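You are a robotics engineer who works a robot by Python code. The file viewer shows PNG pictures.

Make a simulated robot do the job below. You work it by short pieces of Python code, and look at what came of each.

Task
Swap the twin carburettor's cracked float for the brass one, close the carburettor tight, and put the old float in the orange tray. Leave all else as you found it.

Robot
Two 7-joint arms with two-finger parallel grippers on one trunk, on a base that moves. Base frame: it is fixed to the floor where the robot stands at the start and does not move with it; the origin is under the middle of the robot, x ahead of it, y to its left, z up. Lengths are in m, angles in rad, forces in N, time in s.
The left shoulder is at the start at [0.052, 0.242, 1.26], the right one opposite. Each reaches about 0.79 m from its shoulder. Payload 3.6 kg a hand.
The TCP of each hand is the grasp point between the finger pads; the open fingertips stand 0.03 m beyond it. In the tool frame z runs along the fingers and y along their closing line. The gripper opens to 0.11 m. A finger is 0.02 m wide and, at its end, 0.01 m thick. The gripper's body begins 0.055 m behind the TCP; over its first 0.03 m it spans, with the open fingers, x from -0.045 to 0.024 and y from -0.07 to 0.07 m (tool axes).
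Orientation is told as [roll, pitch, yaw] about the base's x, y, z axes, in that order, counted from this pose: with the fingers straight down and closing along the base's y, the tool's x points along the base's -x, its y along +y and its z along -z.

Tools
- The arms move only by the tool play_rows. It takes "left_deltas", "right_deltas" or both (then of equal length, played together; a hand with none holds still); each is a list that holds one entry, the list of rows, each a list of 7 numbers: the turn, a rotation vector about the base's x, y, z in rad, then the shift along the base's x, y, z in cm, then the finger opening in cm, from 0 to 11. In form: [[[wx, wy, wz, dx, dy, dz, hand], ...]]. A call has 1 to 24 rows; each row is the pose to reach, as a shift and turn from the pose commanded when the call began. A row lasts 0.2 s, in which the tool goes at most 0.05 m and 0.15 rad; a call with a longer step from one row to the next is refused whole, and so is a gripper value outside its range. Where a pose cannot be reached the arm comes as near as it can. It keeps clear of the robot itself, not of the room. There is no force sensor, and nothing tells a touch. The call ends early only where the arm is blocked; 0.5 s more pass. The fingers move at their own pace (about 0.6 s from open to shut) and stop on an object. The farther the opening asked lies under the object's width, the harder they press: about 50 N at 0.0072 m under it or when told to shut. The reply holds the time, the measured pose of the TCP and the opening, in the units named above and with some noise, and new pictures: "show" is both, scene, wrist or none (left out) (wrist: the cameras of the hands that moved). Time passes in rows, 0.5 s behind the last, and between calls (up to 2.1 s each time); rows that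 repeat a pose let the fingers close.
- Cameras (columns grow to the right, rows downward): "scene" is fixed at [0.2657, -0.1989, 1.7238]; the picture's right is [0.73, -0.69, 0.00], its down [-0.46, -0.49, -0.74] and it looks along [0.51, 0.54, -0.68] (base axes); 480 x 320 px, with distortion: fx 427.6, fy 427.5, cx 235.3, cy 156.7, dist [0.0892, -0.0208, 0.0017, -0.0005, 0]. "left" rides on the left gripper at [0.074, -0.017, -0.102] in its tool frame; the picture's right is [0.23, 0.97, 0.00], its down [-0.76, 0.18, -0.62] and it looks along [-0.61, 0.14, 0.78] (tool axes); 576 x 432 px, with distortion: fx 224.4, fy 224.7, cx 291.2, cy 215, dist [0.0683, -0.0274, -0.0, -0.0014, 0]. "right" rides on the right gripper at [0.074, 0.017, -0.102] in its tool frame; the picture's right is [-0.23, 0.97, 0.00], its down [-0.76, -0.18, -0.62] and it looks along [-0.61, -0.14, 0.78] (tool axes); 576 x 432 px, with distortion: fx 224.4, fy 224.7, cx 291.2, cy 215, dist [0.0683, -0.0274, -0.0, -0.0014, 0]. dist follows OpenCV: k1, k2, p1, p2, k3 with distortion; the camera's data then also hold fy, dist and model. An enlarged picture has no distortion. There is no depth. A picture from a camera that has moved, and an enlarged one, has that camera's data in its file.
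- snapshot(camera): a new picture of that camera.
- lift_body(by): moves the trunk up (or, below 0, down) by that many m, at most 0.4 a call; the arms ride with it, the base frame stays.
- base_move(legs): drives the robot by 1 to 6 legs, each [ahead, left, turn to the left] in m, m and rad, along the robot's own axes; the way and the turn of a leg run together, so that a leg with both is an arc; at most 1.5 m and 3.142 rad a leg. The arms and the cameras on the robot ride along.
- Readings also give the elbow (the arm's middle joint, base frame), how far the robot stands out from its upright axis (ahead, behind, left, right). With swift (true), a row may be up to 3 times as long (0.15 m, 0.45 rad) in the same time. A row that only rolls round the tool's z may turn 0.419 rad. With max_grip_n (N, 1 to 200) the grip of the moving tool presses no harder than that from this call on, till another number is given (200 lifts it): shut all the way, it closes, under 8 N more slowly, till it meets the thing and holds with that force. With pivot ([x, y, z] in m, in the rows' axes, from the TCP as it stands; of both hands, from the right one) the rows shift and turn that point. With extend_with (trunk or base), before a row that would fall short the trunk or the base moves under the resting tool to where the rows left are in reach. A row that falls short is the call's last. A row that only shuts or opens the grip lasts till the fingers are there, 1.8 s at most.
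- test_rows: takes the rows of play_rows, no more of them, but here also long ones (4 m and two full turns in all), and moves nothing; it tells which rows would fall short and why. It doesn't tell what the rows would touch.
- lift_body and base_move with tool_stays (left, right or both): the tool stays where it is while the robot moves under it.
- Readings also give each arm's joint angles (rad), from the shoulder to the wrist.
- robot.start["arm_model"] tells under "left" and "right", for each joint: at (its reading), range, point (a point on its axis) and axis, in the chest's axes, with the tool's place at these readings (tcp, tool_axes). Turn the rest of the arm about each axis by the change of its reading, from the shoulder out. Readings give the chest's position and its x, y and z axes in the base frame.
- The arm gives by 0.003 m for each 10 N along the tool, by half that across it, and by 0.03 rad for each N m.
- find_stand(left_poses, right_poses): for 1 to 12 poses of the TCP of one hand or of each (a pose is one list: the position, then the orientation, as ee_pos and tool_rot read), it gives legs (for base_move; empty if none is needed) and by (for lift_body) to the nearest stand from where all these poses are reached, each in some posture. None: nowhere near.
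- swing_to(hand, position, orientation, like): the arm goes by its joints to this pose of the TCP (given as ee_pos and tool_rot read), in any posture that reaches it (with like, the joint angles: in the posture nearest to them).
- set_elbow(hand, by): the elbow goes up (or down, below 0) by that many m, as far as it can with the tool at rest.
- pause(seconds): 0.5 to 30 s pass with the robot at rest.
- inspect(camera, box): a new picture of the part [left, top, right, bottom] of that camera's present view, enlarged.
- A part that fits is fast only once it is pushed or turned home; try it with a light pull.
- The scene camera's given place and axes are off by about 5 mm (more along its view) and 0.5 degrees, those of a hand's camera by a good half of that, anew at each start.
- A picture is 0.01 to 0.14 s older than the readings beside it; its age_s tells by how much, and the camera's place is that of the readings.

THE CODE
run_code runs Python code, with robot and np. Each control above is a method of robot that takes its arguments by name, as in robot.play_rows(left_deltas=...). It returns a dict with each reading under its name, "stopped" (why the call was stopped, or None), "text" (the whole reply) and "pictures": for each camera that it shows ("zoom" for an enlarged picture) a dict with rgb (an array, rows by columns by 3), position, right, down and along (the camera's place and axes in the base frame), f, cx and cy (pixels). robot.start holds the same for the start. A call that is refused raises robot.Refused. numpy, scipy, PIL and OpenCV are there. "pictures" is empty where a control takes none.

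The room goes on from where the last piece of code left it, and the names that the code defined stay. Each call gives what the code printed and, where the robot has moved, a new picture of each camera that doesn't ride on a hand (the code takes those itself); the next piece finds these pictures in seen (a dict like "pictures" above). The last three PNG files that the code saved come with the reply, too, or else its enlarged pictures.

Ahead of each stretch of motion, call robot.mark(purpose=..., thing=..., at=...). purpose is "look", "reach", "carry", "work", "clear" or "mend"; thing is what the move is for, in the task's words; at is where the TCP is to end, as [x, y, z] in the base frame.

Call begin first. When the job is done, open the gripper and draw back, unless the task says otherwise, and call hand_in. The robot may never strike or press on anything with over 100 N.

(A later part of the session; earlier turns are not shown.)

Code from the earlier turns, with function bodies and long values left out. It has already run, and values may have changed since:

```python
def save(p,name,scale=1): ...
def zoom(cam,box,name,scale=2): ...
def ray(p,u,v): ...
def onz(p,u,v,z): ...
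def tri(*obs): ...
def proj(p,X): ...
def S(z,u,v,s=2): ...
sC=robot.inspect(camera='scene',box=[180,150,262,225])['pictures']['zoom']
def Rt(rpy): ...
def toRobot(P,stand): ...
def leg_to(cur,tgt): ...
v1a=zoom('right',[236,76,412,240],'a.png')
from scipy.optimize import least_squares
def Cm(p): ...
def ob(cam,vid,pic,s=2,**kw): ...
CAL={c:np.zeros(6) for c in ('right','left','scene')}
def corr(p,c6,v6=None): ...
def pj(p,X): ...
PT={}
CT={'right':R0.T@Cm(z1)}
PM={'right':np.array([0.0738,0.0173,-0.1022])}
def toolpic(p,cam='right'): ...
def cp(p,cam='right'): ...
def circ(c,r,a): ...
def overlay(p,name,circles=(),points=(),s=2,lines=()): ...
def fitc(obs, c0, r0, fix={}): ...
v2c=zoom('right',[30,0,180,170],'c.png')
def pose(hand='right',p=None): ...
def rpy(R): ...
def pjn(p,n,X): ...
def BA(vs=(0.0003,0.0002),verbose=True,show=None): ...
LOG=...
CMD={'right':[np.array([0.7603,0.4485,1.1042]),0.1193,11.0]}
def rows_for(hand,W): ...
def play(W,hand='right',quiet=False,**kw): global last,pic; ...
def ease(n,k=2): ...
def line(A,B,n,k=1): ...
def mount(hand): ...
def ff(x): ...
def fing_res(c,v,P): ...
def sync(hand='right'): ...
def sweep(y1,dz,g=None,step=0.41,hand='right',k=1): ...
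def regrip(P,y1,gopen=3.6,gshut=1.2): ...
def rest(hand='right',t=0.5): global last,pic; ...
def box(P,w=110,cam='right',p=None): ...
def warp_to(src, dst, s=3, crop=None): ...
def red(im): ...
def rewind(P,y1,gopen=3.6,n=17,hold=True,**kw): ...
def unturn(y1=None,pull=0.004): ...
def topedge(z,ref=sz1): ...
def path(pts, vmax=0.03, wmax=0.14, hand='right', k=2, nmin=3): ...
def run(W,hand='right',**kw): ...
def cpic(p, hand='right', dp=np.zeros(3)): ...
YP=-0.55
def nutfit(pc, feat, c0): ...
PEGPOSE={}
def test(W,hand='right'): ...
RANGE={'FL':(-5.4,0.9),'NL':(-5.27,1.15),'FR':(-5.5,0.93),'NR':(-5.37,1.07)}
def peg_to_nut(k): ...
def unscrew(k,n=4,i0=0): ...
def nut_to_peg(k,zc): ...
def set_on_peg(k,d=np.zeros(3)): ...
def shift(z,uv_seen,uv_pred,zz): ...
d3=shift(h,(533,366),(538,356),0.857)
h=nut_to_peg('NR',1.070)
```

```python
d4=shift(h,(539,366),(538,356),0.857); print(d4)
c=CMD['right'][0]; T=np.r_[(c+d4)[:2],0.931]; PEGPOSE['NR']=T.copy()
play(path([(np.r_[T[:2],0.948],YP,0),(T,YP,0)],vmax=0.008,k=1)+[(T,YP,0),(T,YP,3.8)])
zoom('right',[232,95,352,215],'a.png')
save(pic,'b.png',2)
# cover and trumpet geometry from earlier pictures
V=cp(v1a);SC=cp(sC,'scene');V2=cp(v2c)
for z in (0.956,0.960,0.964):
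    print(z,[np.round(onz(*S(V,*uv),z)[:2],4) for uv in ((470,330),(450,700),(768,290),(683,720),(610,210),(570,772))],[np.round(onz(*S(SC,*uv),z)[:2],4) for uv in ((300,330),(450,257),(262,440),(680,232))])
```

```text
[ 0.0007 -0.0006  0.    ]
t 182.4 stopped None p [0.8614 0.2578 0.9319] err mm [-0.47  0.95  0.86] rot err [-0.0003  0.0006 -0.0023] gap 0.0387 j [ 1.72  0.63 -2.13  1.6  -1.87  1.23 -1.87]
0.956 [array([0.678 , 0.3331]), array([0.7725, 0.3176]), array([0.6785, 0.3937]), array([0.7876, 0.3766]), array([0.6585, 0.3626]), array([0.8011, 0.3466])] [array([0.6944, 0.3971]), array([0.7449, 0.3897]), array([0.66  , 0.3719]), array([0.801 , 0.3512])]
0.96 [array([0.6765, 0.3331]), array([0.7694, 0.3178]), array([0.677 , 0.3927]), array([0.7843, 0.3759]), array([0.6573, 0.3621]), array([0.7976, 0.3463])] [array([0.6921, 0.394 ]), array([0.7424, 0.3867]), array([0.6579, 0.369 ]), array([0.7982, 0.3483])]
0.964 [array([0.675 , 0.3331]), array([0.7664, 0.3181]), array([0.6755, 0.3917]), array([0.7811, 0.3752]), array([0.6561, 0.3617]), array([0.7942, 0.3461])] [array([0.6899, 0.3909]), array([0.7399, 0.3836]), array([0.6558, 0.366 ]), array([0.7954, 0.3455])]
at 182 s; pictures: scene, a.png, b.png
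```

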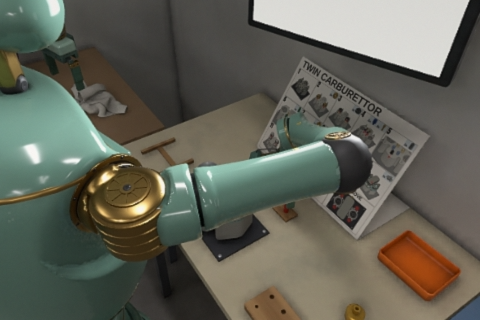

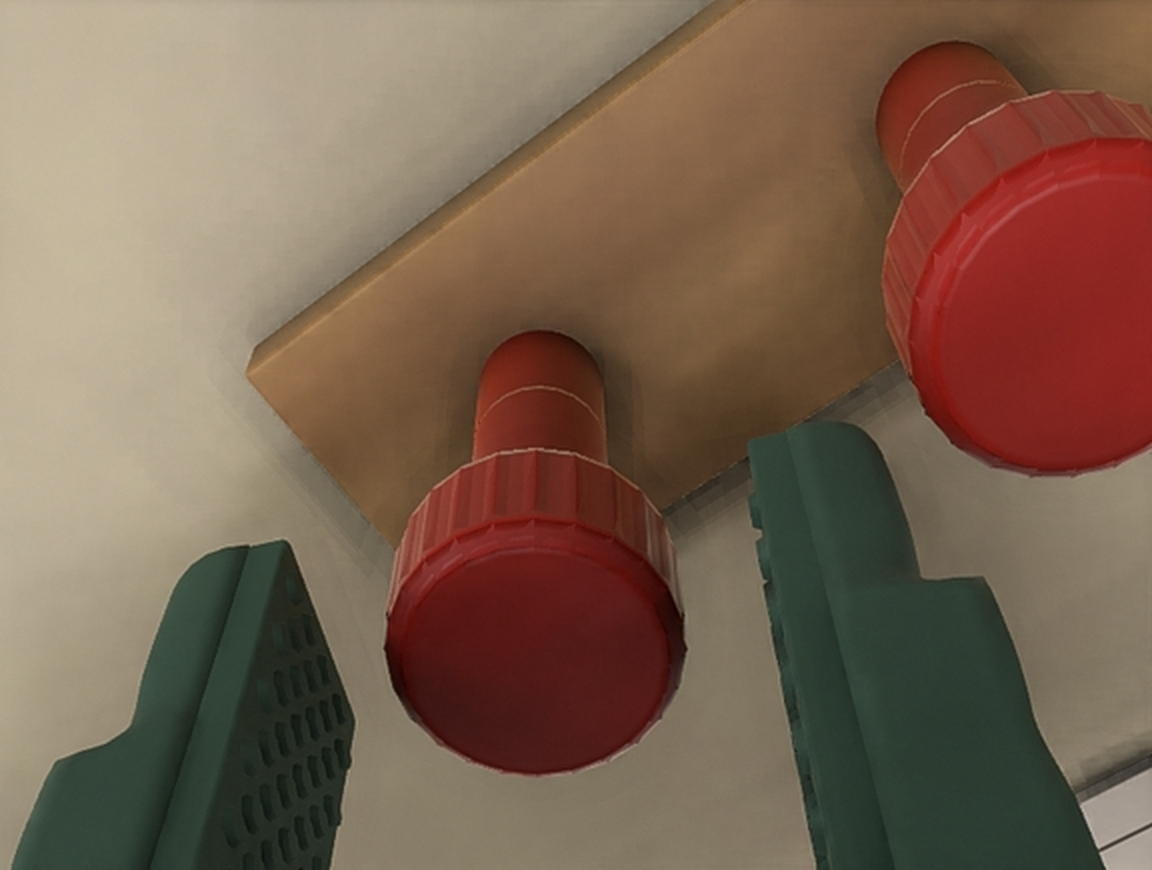

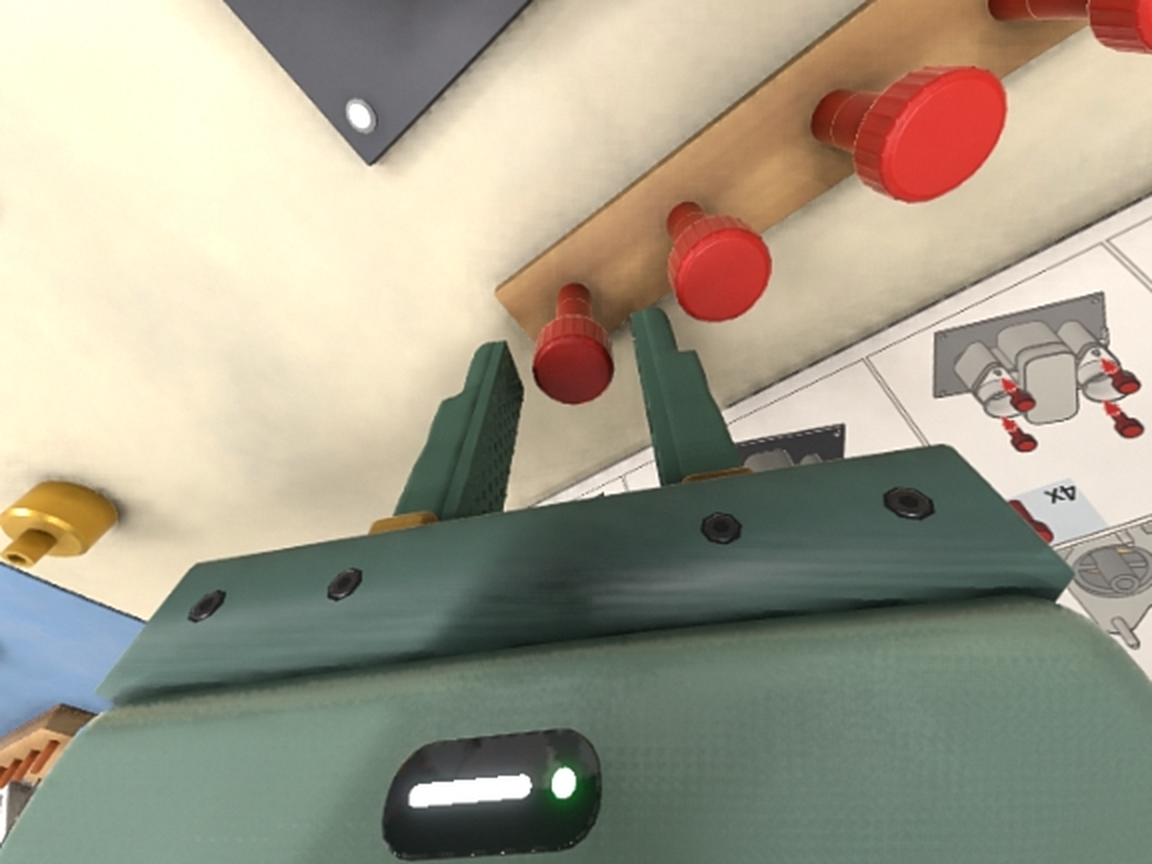

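```python
q=cpic(robot.inspect(camera='right',box=[232,95,352,215])['pictures']['zoom'])
top=onz(*S(q,247,375),0.857)
print('board bottom corner',[ (z,np.round(onz(*S(q,254,348),z)-top,4)) for z in (0.850,0.851,0.852)])
PSI=-0.163; YT=PSI-np.pi/2
TR=np.r_[((PT['NR']+PT['FR'])/2)[:2],0.998]; TL=np.r_[((PT['NL']+PT['FL'])/2)[:2],0.998]
p,y,g=CMD['right']
robot.mark(purpose='reach',thing='right trumpet',at=TR.tolist())
W=path([(p+[0,0,0.03],y,3.8),(p+[-0.02,0.004,0.088],y-0.35,5.5),(TR+[0.05,-0.012,0.034],YT+0.35,7.4),(TR+[0,0,0.022],YT+0.03,7.4),(TR,YT,7.4)],vmax=0.03,wmax=0.14,k=1)
print(len(W),test(W)); run(W+[W[-1]])
t1=zoom('right',[180,70,400,235],'a.png')
overlay(cpic(t1),'a.png',[(np.r_[TR[:2],0.982],0.029)]+[(np.r_[PT[k][:2],z],r) for k in ('NR','FR') for z,r in ((0.946,0.004),(0.958,0.0017))])
```

```text
board bottom corner [(0.85, array([-0.0004,  0.    , -0.007 ])), (0.851, array([-0.0005,  0.0004, -0.006 ])), (0.852, array([-0.0006,  0.0008, -0.005 ]))]
14 every row is in reach
t 185.6 stopped None p [0.7177 0.2978 0.9982] err mm [ 1.65 -0.11  0.17] rot err [-0.0015 -0.0006  0.0001] gap 0.0736 j [ 1.86  0.72 -2.05  2.23 -2.08  1.43 -0.2 ]
at 186 s; pictures: scene, a.png
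```

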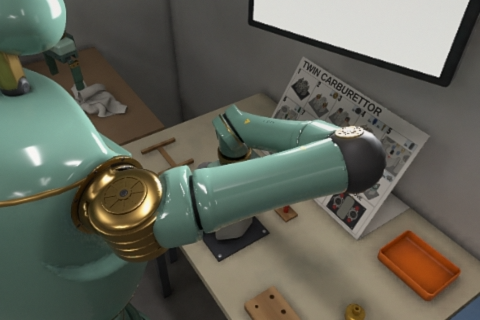

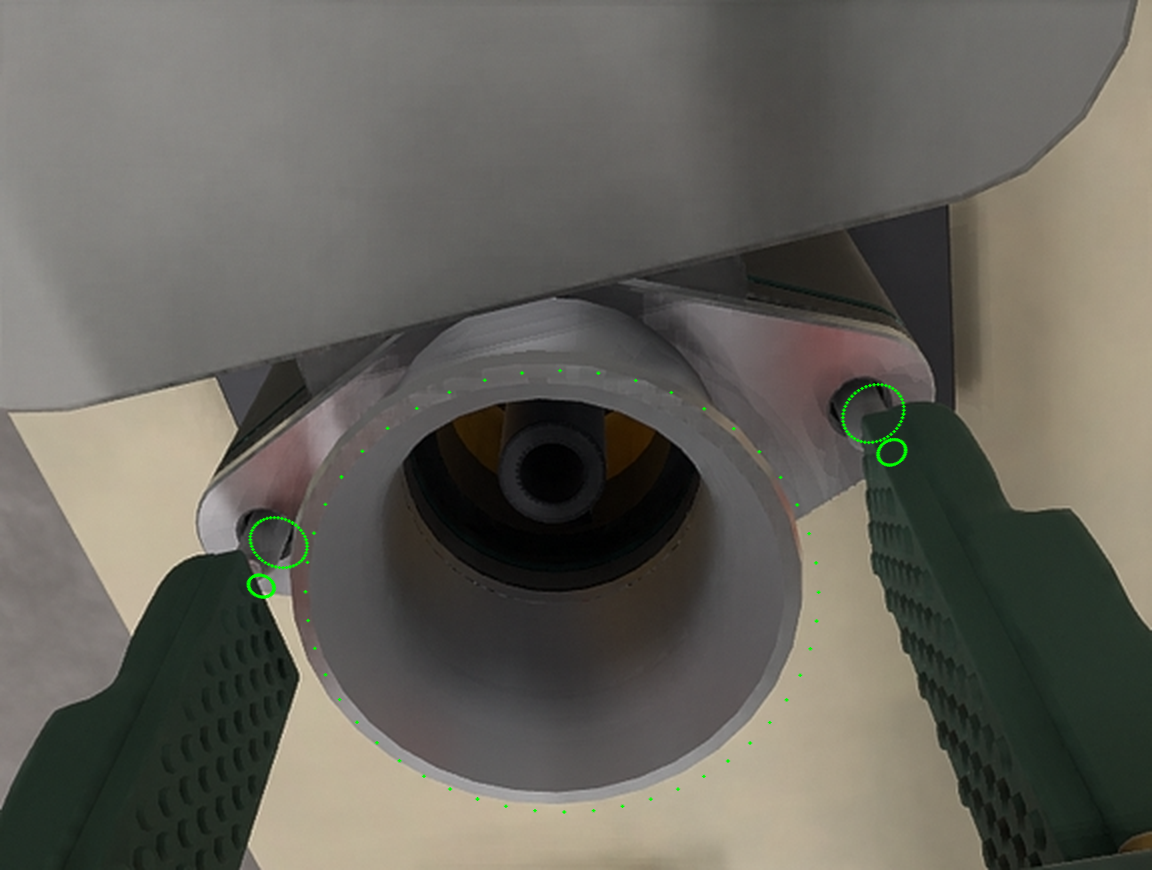

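```python
d=(shift(t1,(266,535),(278,542),0.946)+shift(t1,(862,405),(874,413),0.946))/2; print(d)
TRg=TR+d
robot.mark(purpose='reach',thing='right trumpet',at=TRg.tolist())
play([(TRg,YT,6.6),(TRg,YT,6.4),(TRg,YT,0)],max_grip_n=25)
t2=zoom('right',[180,70,400,235],'a.png')
overlay(cpic(t2),'a.png',[(np.r_[TRg[:2],0.982],0.029)]+[(np.r_[(PT[k]+d)[:2],z],r) for k in ('NR','FR') for z,r in ((0.946,0.004),(0.958,0.0017))])
```

```text
[-0.0011  0.0016  0.    ]
t 186.7 stopped None p [0.716  0.2994 1.0004] err mm [ 1.06 -0.17  2.38] rot err [-0.001  -0.0022  0.0013] gap 0.0582 j [ 1.86  0.71 -2.05  2.24 -2.08  1.43 -0.2 ]
at 187 s; pictures: scene, a.png
```

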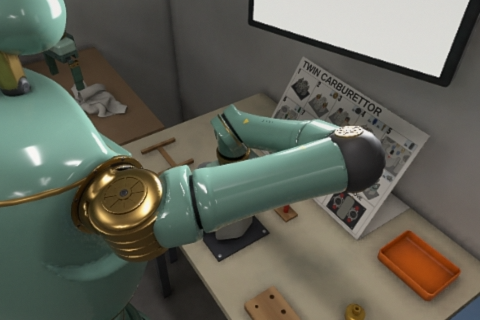

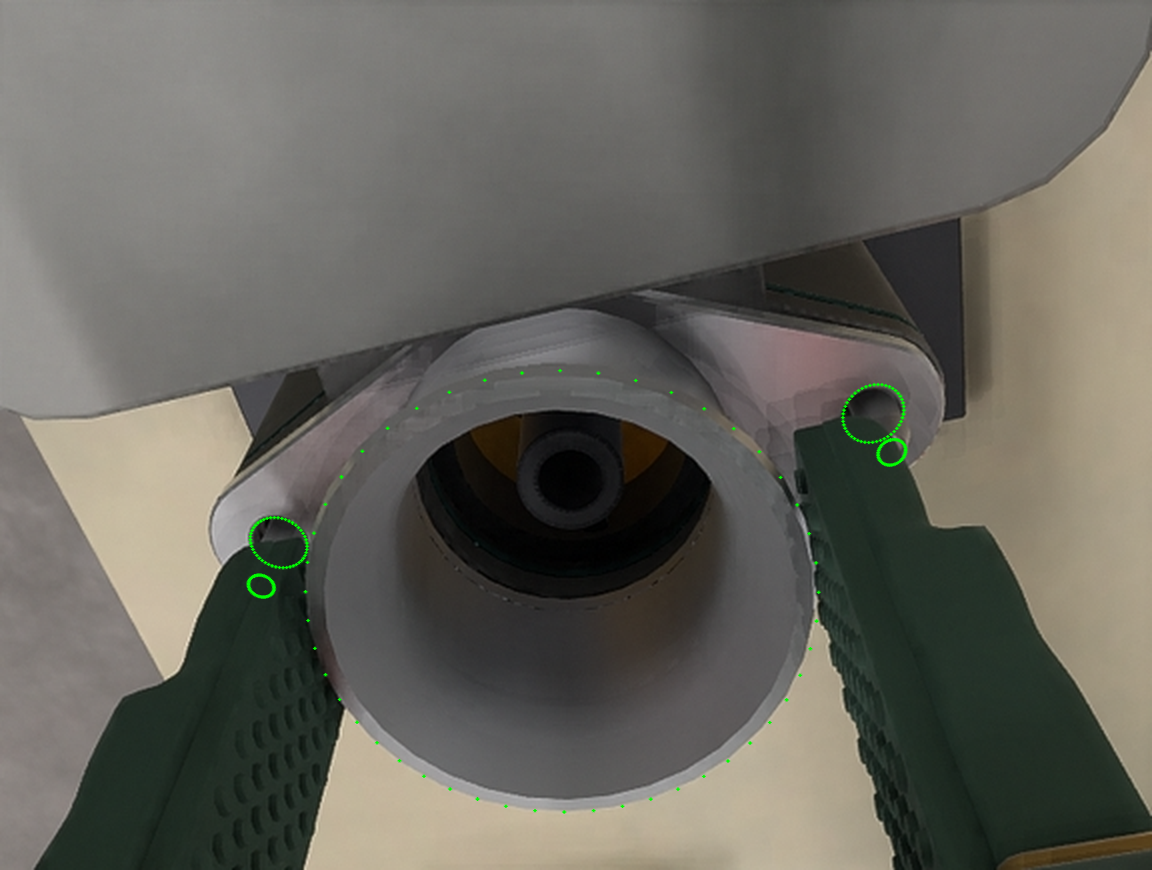

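```python
PARK_R=np.array([0.785,0.100,0.907]); PARK_L=np.array([0.797,0.178,0.907])
robot.mark(purpose='carry',thing='right trumpet',at=PARK_R.tolist())
W=path([(TRg+[0,0,0.012],YT,0),(TRg+[0,0,0.026],YT,0)],vmax=0.009,k=1)[:-1]
p0=CMD['right']; CMD['right']=list(W[-1])
W+=path([(TRg+[0.002,-0.012,0.034],YT,0),(TRg+[0.02,-0.075,0.028],YT,0),(PARK_R+[-0.004,0.012,0.06],YT,0),(PARK_R+[0,0,0.012],YT,0)],vmax=0.03,k=1)
CMD['right']=p0
print(len(W),test(W)); run(W)
t3=zoom('right',[180,70,400,235],'a.png')
zoom('scene',box(PARK_R-[0,0,0.03],80,'scene'),'b.png')
```

```text
13 every row is in reach
t 189.8 stopped None p [0.7856 0.1003 0.9195] err mm [0.62 0.34 0.54] rot err [-0.0017 -0.0015  0.0027] gap 0.0579 j [ 1.75  1.18 -2.18  1.92 -2.08  1.25 -0.87]
at 190 s; pictures: scene, a.png, b.png
```

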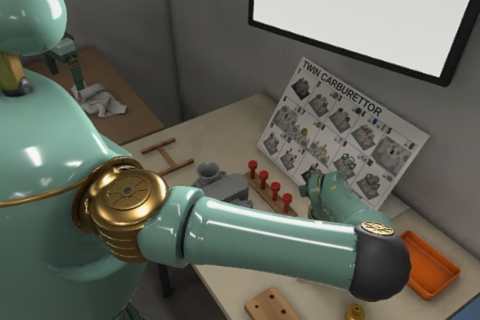

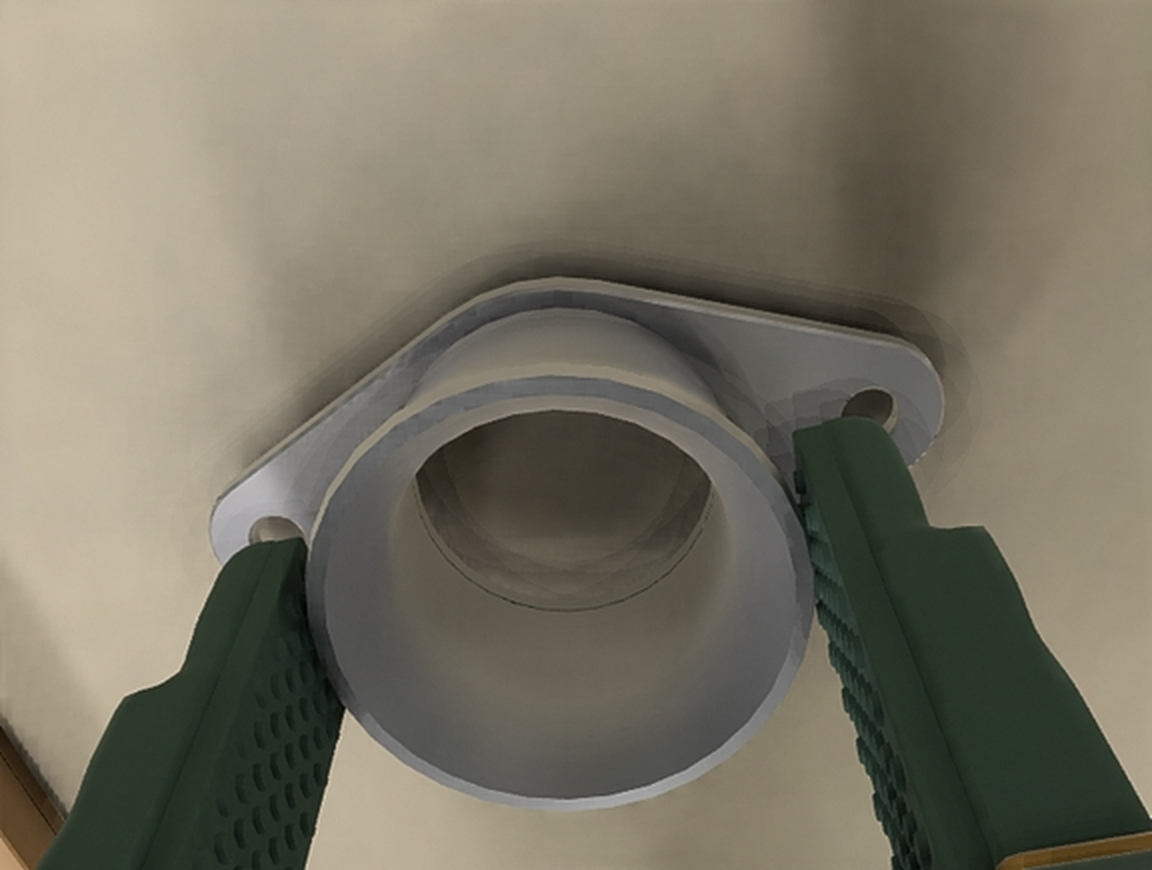

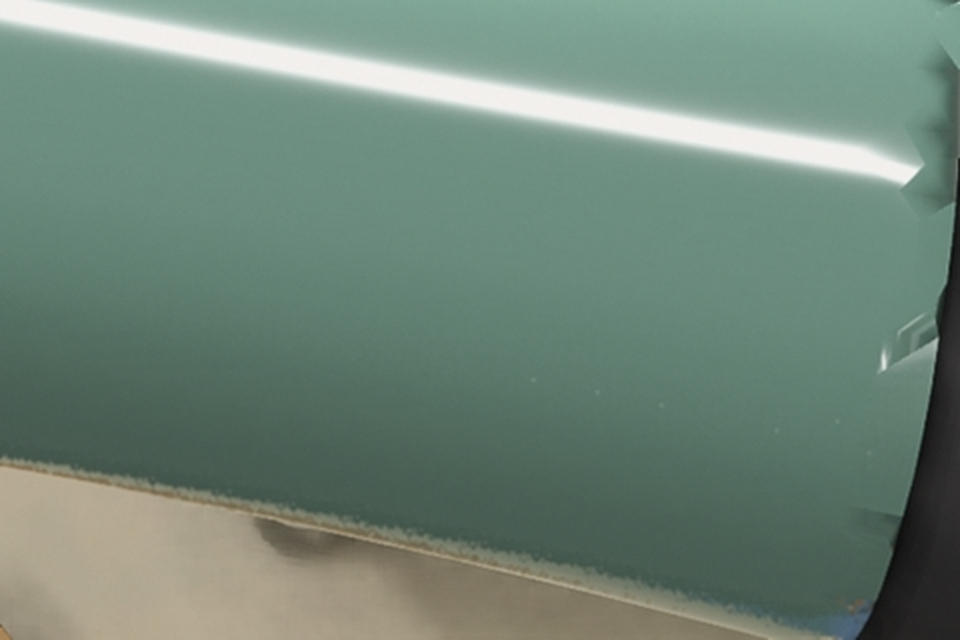

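```python
PARK_R[2]=0.9075
play(path([(PARK_R,YT,0)],vmax=0.005,k=1)+[(PARK_R,YT,0),(PARK_R,YT,7.2)])
t4=zoom('right',[180,70,400,235],'a.png')
p,y,g=CMD['right']; TLg=TL+d*0.6
robot.mark(purpose='reach',thing='left trumpet',at=TLg.tolist())
W=path([(p+[0,0,0.03],YT,7.2),(p+[-0.008,0.05,0.115],YT,7.4),(TLg+[0.01,-0.10,0.04],YT,7.4),(TLg+[0,-0.004,0.028],YT,7.4),(TLg,YT,7.0)],vmax=0.037,k=1)
print(len(W),test(W)); run(W+[W[-1]])
t5=zoom('right',[180,70,400,235],'b.png')
overlay(cpic(t5),'b.png',[(np.r_[TLg[:2],0.982],0.029)]+[(np.r_[(PT[k]+d*0.6)[:2],z],r) for k in ('NL','FL') for z,r in ((0.946,0.004),(0.958,0.0017))])
```

```text
t 191.0 stopped None p [0.785  0.0994 0.9076] err mm [-0.01 -0.62  0.14] rot err [-0.0021 -0.0028  0.0004] gap 0.072 j [ 1.72  1.16 -2.18  1.89 -2.08  1.22 -0.85]
12 every row is in reach
t 193.8 stopped None p [0.7338 0.414  0.9988] err mm [-0.5   0.54  0.76] rot err [ 0.0001 -0.0035 -0.0022] gap 0.07 j [ 1.73  0.36 -1.88  1.94 -2.06  1.53 -0.15]
at 194 s; pictures: scene, a.png, b.png
```

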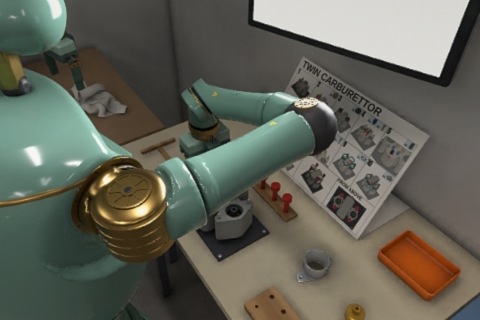

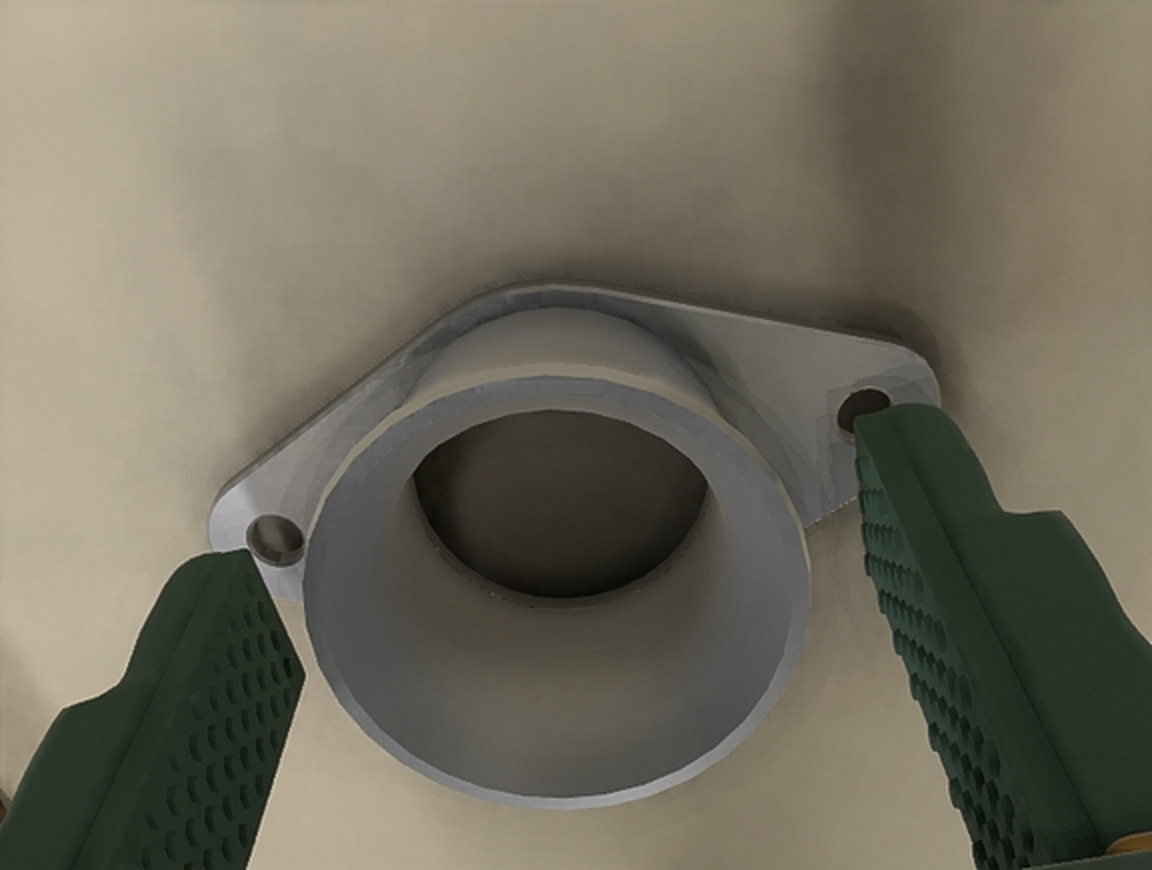

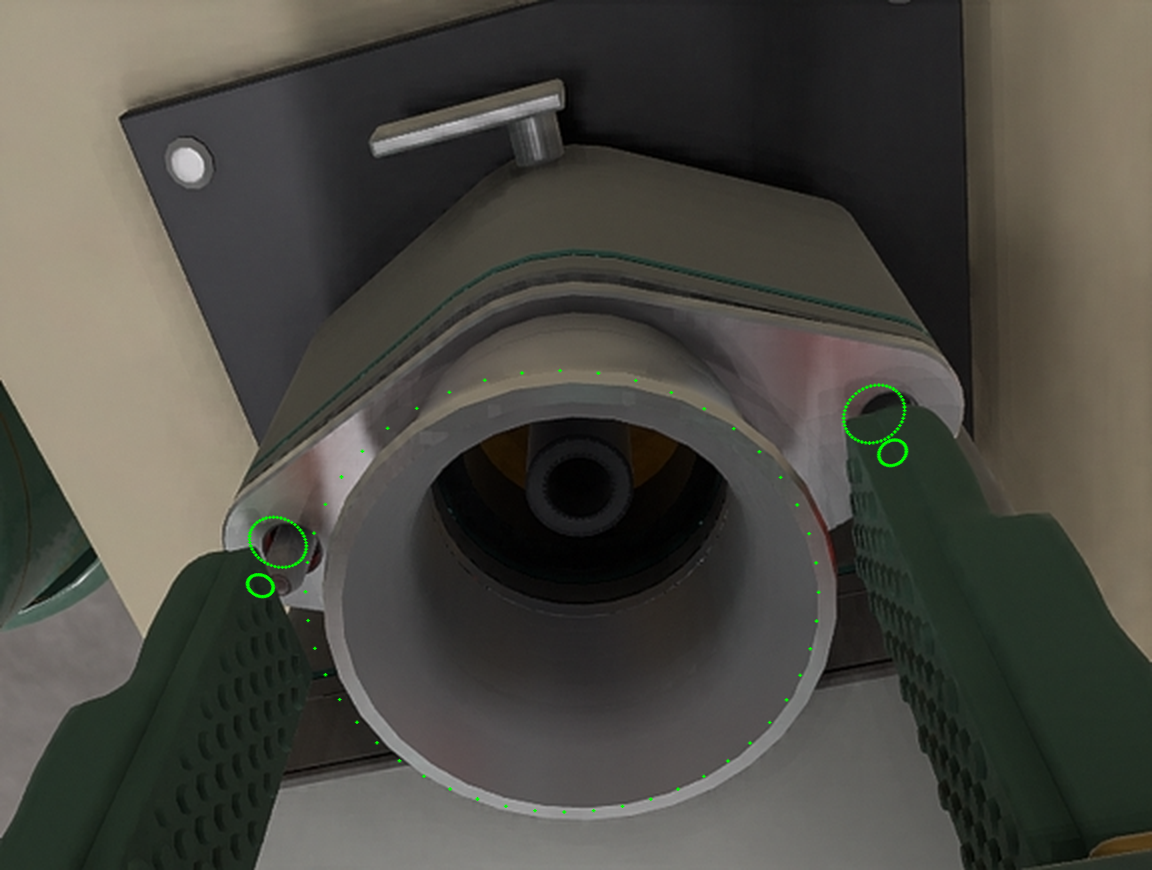

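```python
d=shift(t5,(581,602),(561,594),0.982); print(d)
TLg=TLg+d
play([(TLg,YT,6.6),(TLg,YT,6.4),(TLg,YT,0)],max_grip_n=25)
t6=zoom('right',[180,70,400,235],'a.png')
overlay(cpic(t6),'a.png',[(np.r_[TLg[:2],0.982],0.029)])
zoom('scene',[185,180,265,250],'b.png')
```

```text
[ 0.0017 -0.0018  0.    ]
t 195.0 stopped None p [0.7359 0.4128 0.998 ] err mm [-0.09  1.1  -0.02] rot err [ 0.0019 -0.0028 -0.0024] gap 0.0581 j [ 1.74  0.36 -1.88  1.94 -2.05  1.52 -0.16]
at 195 s; pictures: scene, a.png, b.png
```

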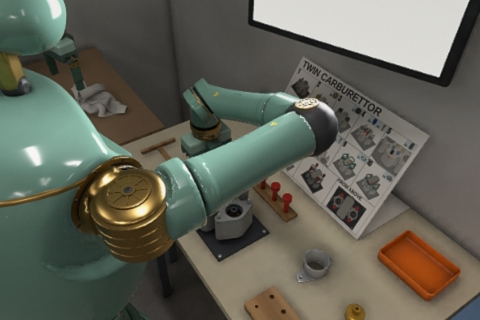

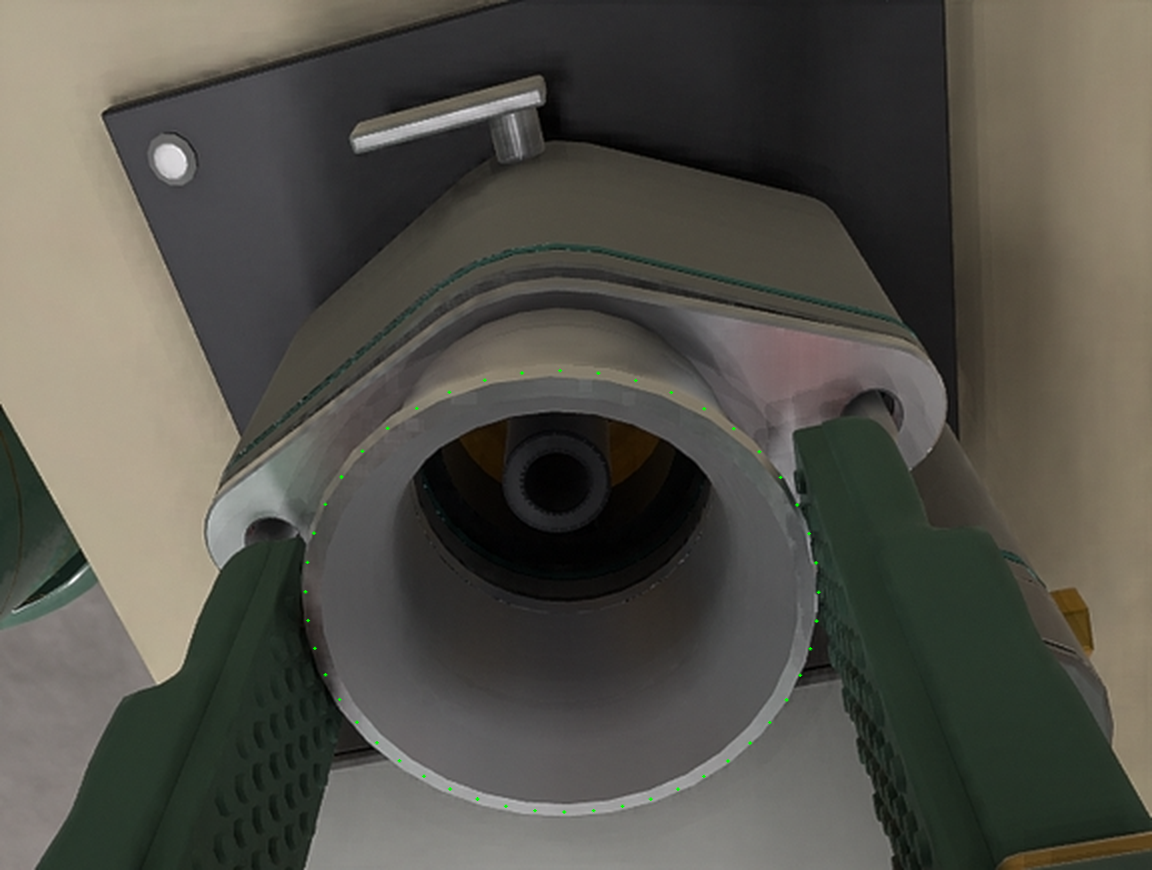

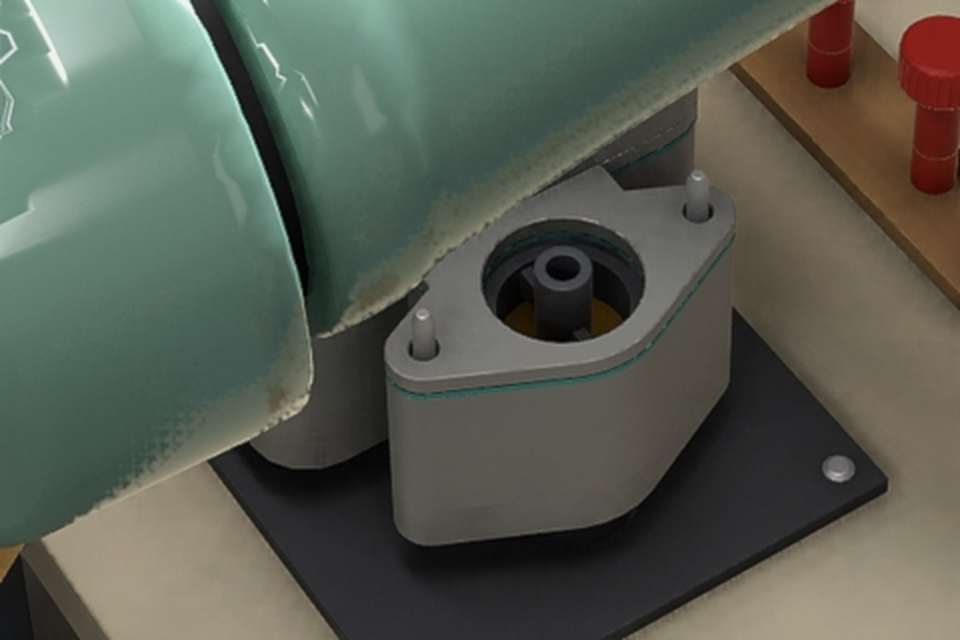

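```python
def chain(*segs,hand='right'):
    p0=CMD[hand]; W=[]
    for pts,kw,drop in segs:
        w=path(pts,hand=hand,**kw); w=w[:-drop] if drop else w; W+=w; CMD[hand]=list(W[-1])
    CMD[hand]=p0; return W
PARK_L[2]=0.9075
robot.mark(purpose='carry',thing='left trumpet',at=PARK_L.tolist())
W=chain(([(TLg+[0,0,0.030],YT,0)],dict(vmax=0.009,k=1),1),
        ([(TLg+[0.001,-0.008,0.040],YT,0),(TLg+[0.025,-0.10,0.042],YT,0),(PARK_L+[-0.008,0.035,0.115],YT,0),(PARK_L+[0,0.002,0.05],YT,0),(PARK_L+[0,0,0.006],YT,0)],dict(vmax=0.033,k=1),0))
W+=[(PARK_L+[0,0,0.002],YT,0),(PARK_L,YT,0),(PARK_L,YT,0),(PARK_L,YT,7.2)]
print(len(W),test(W)); run(W)
t7=zoom('right',[180,70,400,235],'a.png')
sCov=zoom('scene',[180,150,262,225],'b.png')
```

```text
18 every row is in reach
t 199.1 stopped None p [0.7966 0.178  0.9077] err mm [-0.36  0.03  0.22] rot err [-0.0022 -0.0039 -0.0014] gap 0.0719 j [ 1.66  0.96 -2.1   1.89 -2.11  1.26 -0.66]
at 199 s; pictures: scene, a.png, b.png
```

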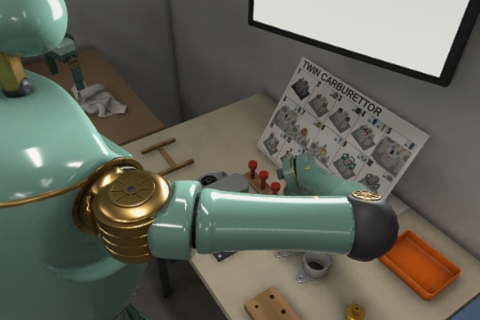

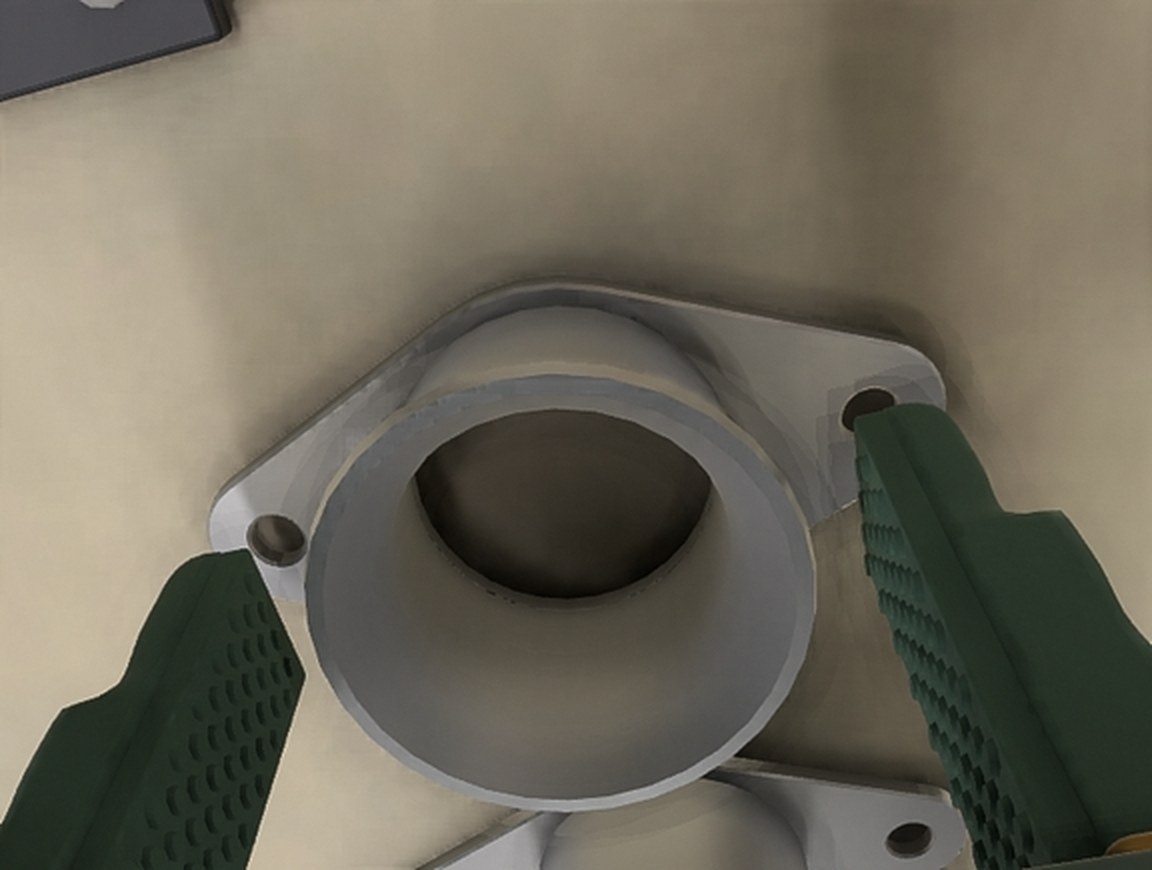

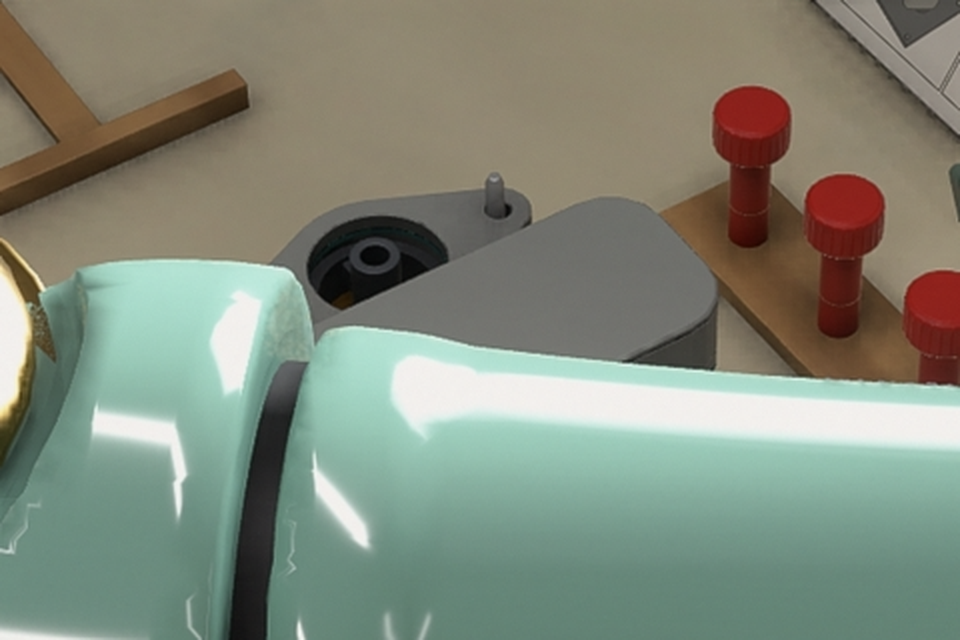

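```python
lf1=zoom('left',[140,135,220,245],'a.png')
lf2=zoom('left',[350,175,440,280],'b.png')
LOG['left'].append((last['left_ee_pos'],last['left_tool_rot'],lf1))
print(mount('left')); print(last['left_ee_pos'],last['left_tool_rot'])
```

```text
(array([[ 0.2262, -0.7628, -0.6058],
       [ 0.9741,  0.1777,  0.14  ],
       [ 0.0009, -0.6218,  0.7832]]), array([ 0.0728, -0.0164, -0.1025]), array([0.0007, 0.001 , 0.0005]), 3)
[0.6304, 0.8856, 1.0893] [0.001, 0.0, 0.123]
at 199 s; pictures: a.png, b.png
```

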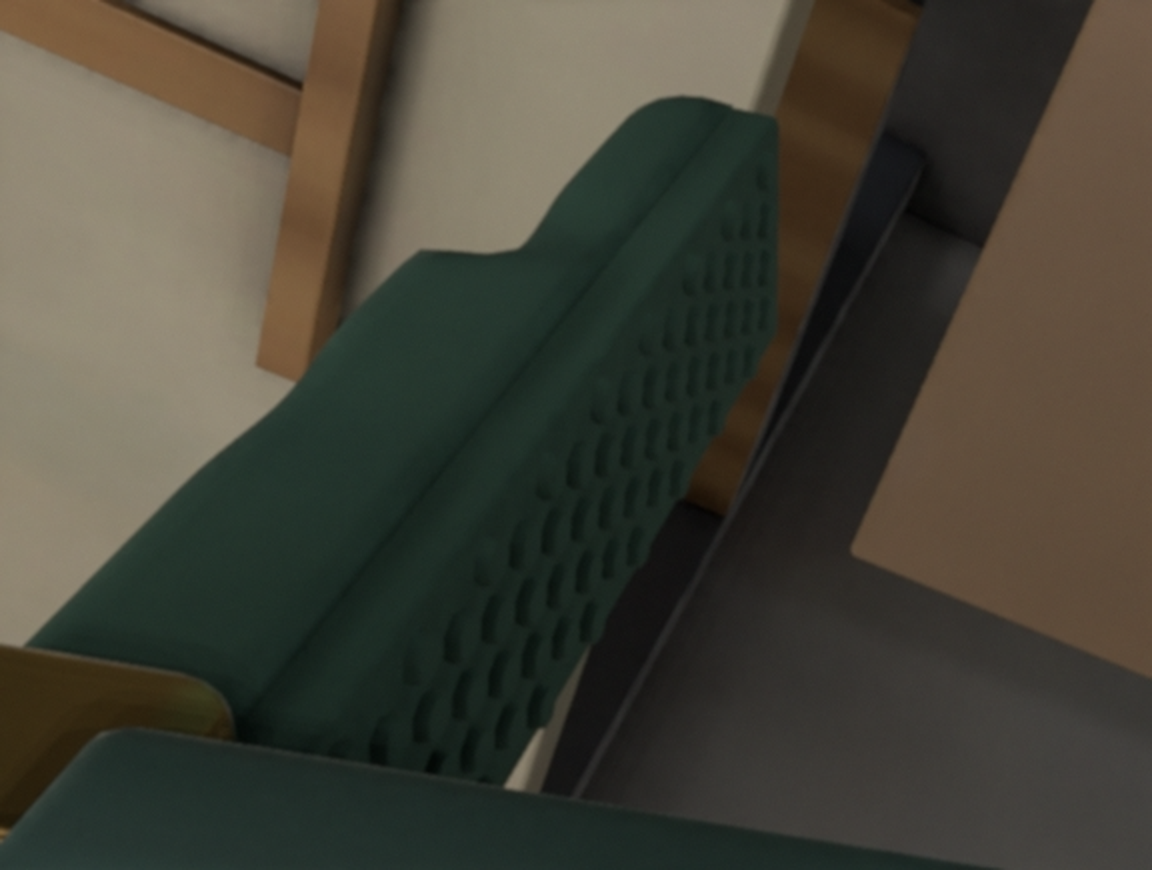

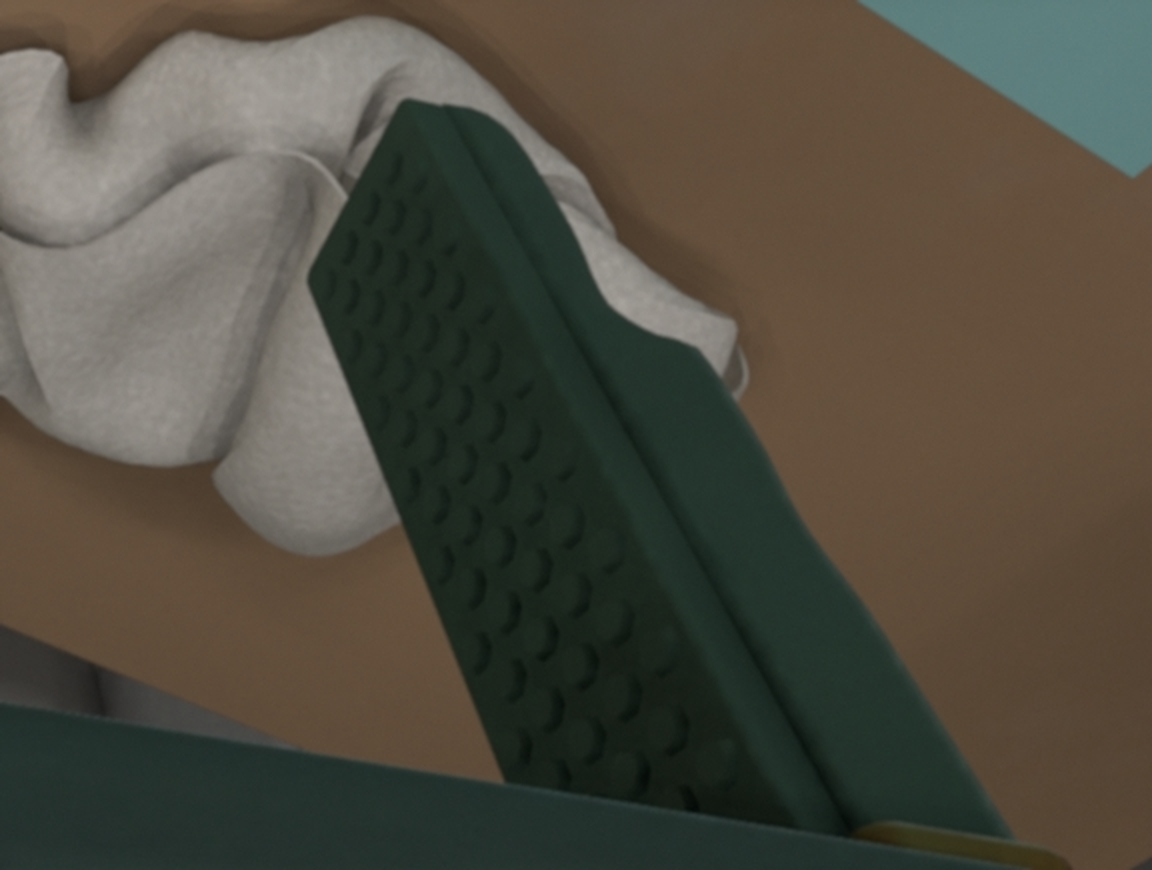

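```python
CT['left']=mount('left')[0]; PM['left']=np.array([0.074,-0.017,-0.102])
FL_=[(toolpic(lf1,'left'),-1,1,(777,117)),(toolpic(lf1,'left'),-1,-1,(777,335)),(toolpic(lf2,'left'),1,1,(405,98)),(toolpic(lf2,'left'),1,-1,(308,277))]
def ffl(x):
    res=[]
    for p,sy,sx,uv in FL_: res+=list((pj(corr(p,x),[sx*0.0097,sy*(0.1099/2+0.0006),0.03])[0]*2+.5-uv)/4)
    return res+list((x[:3]-[-0.0023,-0.0021,-0.0035])/0.003)+list(x[3:]/0.004)
s=least_squares(ffl,np.zeros(6),x_scale=1e-3); print(s.x,np.round(s.fun[:8]*4,1))
CAL['left']=s.x
CMD['left']=[np.array([0.6296,0.8848,1.0898]),0.123,11.0]
def play2(WL,WR,**kw):
    global last
    n=max(len(WL),len(WR)); WL=WL+[WL[-1]]*(n-len(WL)); WR=WR+[WR[-1]]*(n-len(WR))
    r=robot.play_rows(left_deltas=[rows_for('left',WL)],right_deltas=[rows_for('right',WR)],**kw); last=r
    for h,W in (('left',WL),('right',WR)):
        CMD[h]=[np.array(W[-1][0],float),float(W[-1][1]),float(W[-1][2])]
        p,R=pose(h); e=rpy(R); e[2]=(e[2]-CMD[h][1]+np.pi)%(2*np.pi)-np.pi
        print(h,'t',r['clock'],'stopped',r['stopped'],'p',p,'err mm',np.round((p-CMD[h][0])*1000,2),'rot err',e,'gap',r[h+'_finger_gap'],'j',np.round(r[h+'_joint angles'],2))
    if r['stopped']: print(r['text']); raise RuntimeError('stopped')
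COV=np.r_[np.mean([PT[k][:2] for k in ('FL','NL','FR','NR')],0),0.977]
WL=path([(COV+[-0.02,0.12,0.065],PSI+0.05,8.6),(COV+[0,0.01,0.040],PSI,7.8),(COV+[0,0,0.030],PSI,7.6)],hand='left',vmax=0.039,k=2)
print(len(WL),test(WL+[(COV,PSI,7.6)],'left'))
p,y,g=CMD['right']
RW=np.array([0.785,0.13,1.03])
WR=path([(p+[0,0,0.03],YT,7.2),(RW,-1.2,4.0)],vmax=0.025,k=1); print(len(WR),test(WR))
```

```text
[-0.0022 -0.0018 -0.0044  0.0003 -0.0007 -0.0023] [ 0.   1.6 -0.4 -0.5  0.9 -2.7 -0.5  1.6]
15 left hand would fall short: row 9, 10, 11, 12, 13, 14, 15, 16 (row 9: joint 1, 2 at its end (1 is at the shoulder); short by 0.02 m and 0.017 rad; another posture of the arm reaches the last pose; with extend_with the robot looks for a place from which the rows are in reach)
9 every row is in reach
at 199 s; pictures: scene
```

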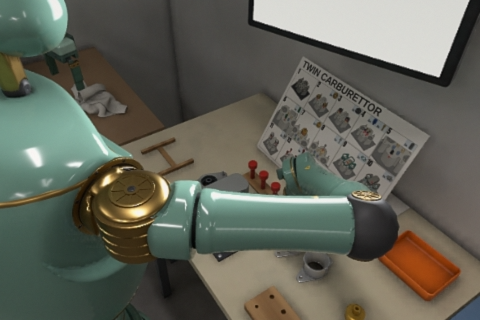

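```python
pl=CMD['left'][0]
end=[(COV+[-0.02,0.12,0.065],PSI+0.05,8.6),(COV+[0,0.01,0.040],PSI,7.8),(COV+[0,0,0.030],PSI,7.6)]
for nm,pre in dict(fwd=[(pl+[0.12,-0.05,-0.02],0.1,10)],down=[(pl+[0.0,-0.06,-0.07],0.1,10)],down2=[(pl+[0.0,-0.03,-0.11],0.1,10)],yaw=[(pl+[0.02,-0.08,-0.03],0.7,10)],yawn=[(pl+[0.02,-0.08,-0.03],-0.5,10)],fd=[(pl+[0.1,-0.05,-0.09],0.1,10)],back=[(pl+[-0.03,-0.15,-0.06],0.1,10)]).items():
    W=path(pre+end,hand='left',vmax=0.039,k=2)
    print(nm,len(W),test(W+[(COV,PSI,7.6)],'left')[:170])
```

```text
fwd 17 left hand would fall short: row 11, 12, 13, 14, 15, 16, 17, 18 (row 11: joint 1, 2 at its end (1 is at the shoulder); short by 0.025 m and 0.017 rad; another posture of t
down 15 left hand would fall short: row 9, 10, 11, 12, 13, 14, 15, 16 (row 9: joint 1, 2 at its end (1 is at the shoulder); short by 0.008 m and 0.0 rad; another posture of the a
down2 18 every row is in reach
yaw 24 left hand would fall short: row 15, 16, 17, 18, 19, 20, 21, 22, 23, 24 (row 15: joint 1, 2 at its end (1 is at the shoulder); short by 0.03 m and 0.07 rad; another postur
yawn 24 left hand would fall short: row 15, 16, 17, 18, 19, 20, 21, 22, 23, 24 (row 15: joint 1, 2 at its end (1 is at the shoulder); short by 0.025 m and 0.035 rad; another post
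fd 18 left hand would fall short: row 12, 13, 14, 15, 16, 17, 18, 19 (row 12: joint 1, 2 at its end (1 is at the shoulder); short by 0.041 m and 0.017 rad; another posture of t
back 15 left hand would fall short: row 5, 6, 9, 10, 11, 12, 13, 14, 15, 16 (row 5: joint 4 at its end (1 is at the shoulder); short by 0.011 m and 0.0 rad; another posture of th
at 199 s; pictures: scene
```

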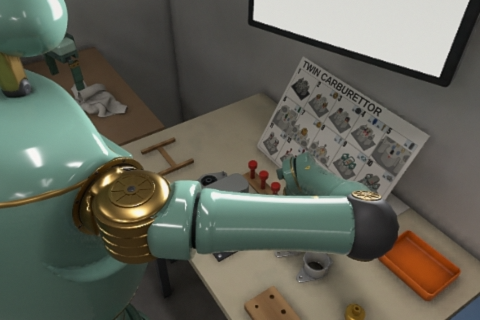

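```python
end=[(pl+[0.04,-0.22,-0.10],0.02,9.5),(COV+[-0.015,0.12,0.036],PSI+0.04,8.4),(COV+[0,0.01,0.034],PSI,7.8),(COV+[0,0,0.028],PSI,7.6)]
WL=path([(pl+[0.0,-0.035,-0.105],0.1,10.5)]+end,hand='left',vmax=0.039,k=2)
t=test(WL+[(COV,PSI,7.6)],'left'); print(len(WL),t)
if t.startswith('every'):
    robot.mark(purpose='reach',thing='carburettor cover',at=COV.tolist())
    play2(WL+[WL[-1]],WR)
    c1=zoom('left',[170,30,420,218],'a.png')
    lv3=robot.snapshot(camera='left')['pictures']['left']; save(lv3,'b.png',2)
```

```text
17 every row is in reach
left t 203.3 stopped None p [0.7256 0.3534 1.0046] err mm [ 0.09 -1.86 -0.42] rot err [ 0.0011 -0.0076 -0.0051] gap 0.0759 j [ 1.17 -0.14 -1.27  1.54  1.96 -2.42  2.15]
right t 203.3 stopped None p [0.7858 0.1281 1.03  ] err mm [ 0.8  -1.94  0.01] rot err [-0.0007  0.      0.0014] gap 0.0397 j [ 2.04  1.2  -2.13  2.06 -2.02  1.58 -1.47]
at 203 s; pictures: scene, a.png, b.png
```

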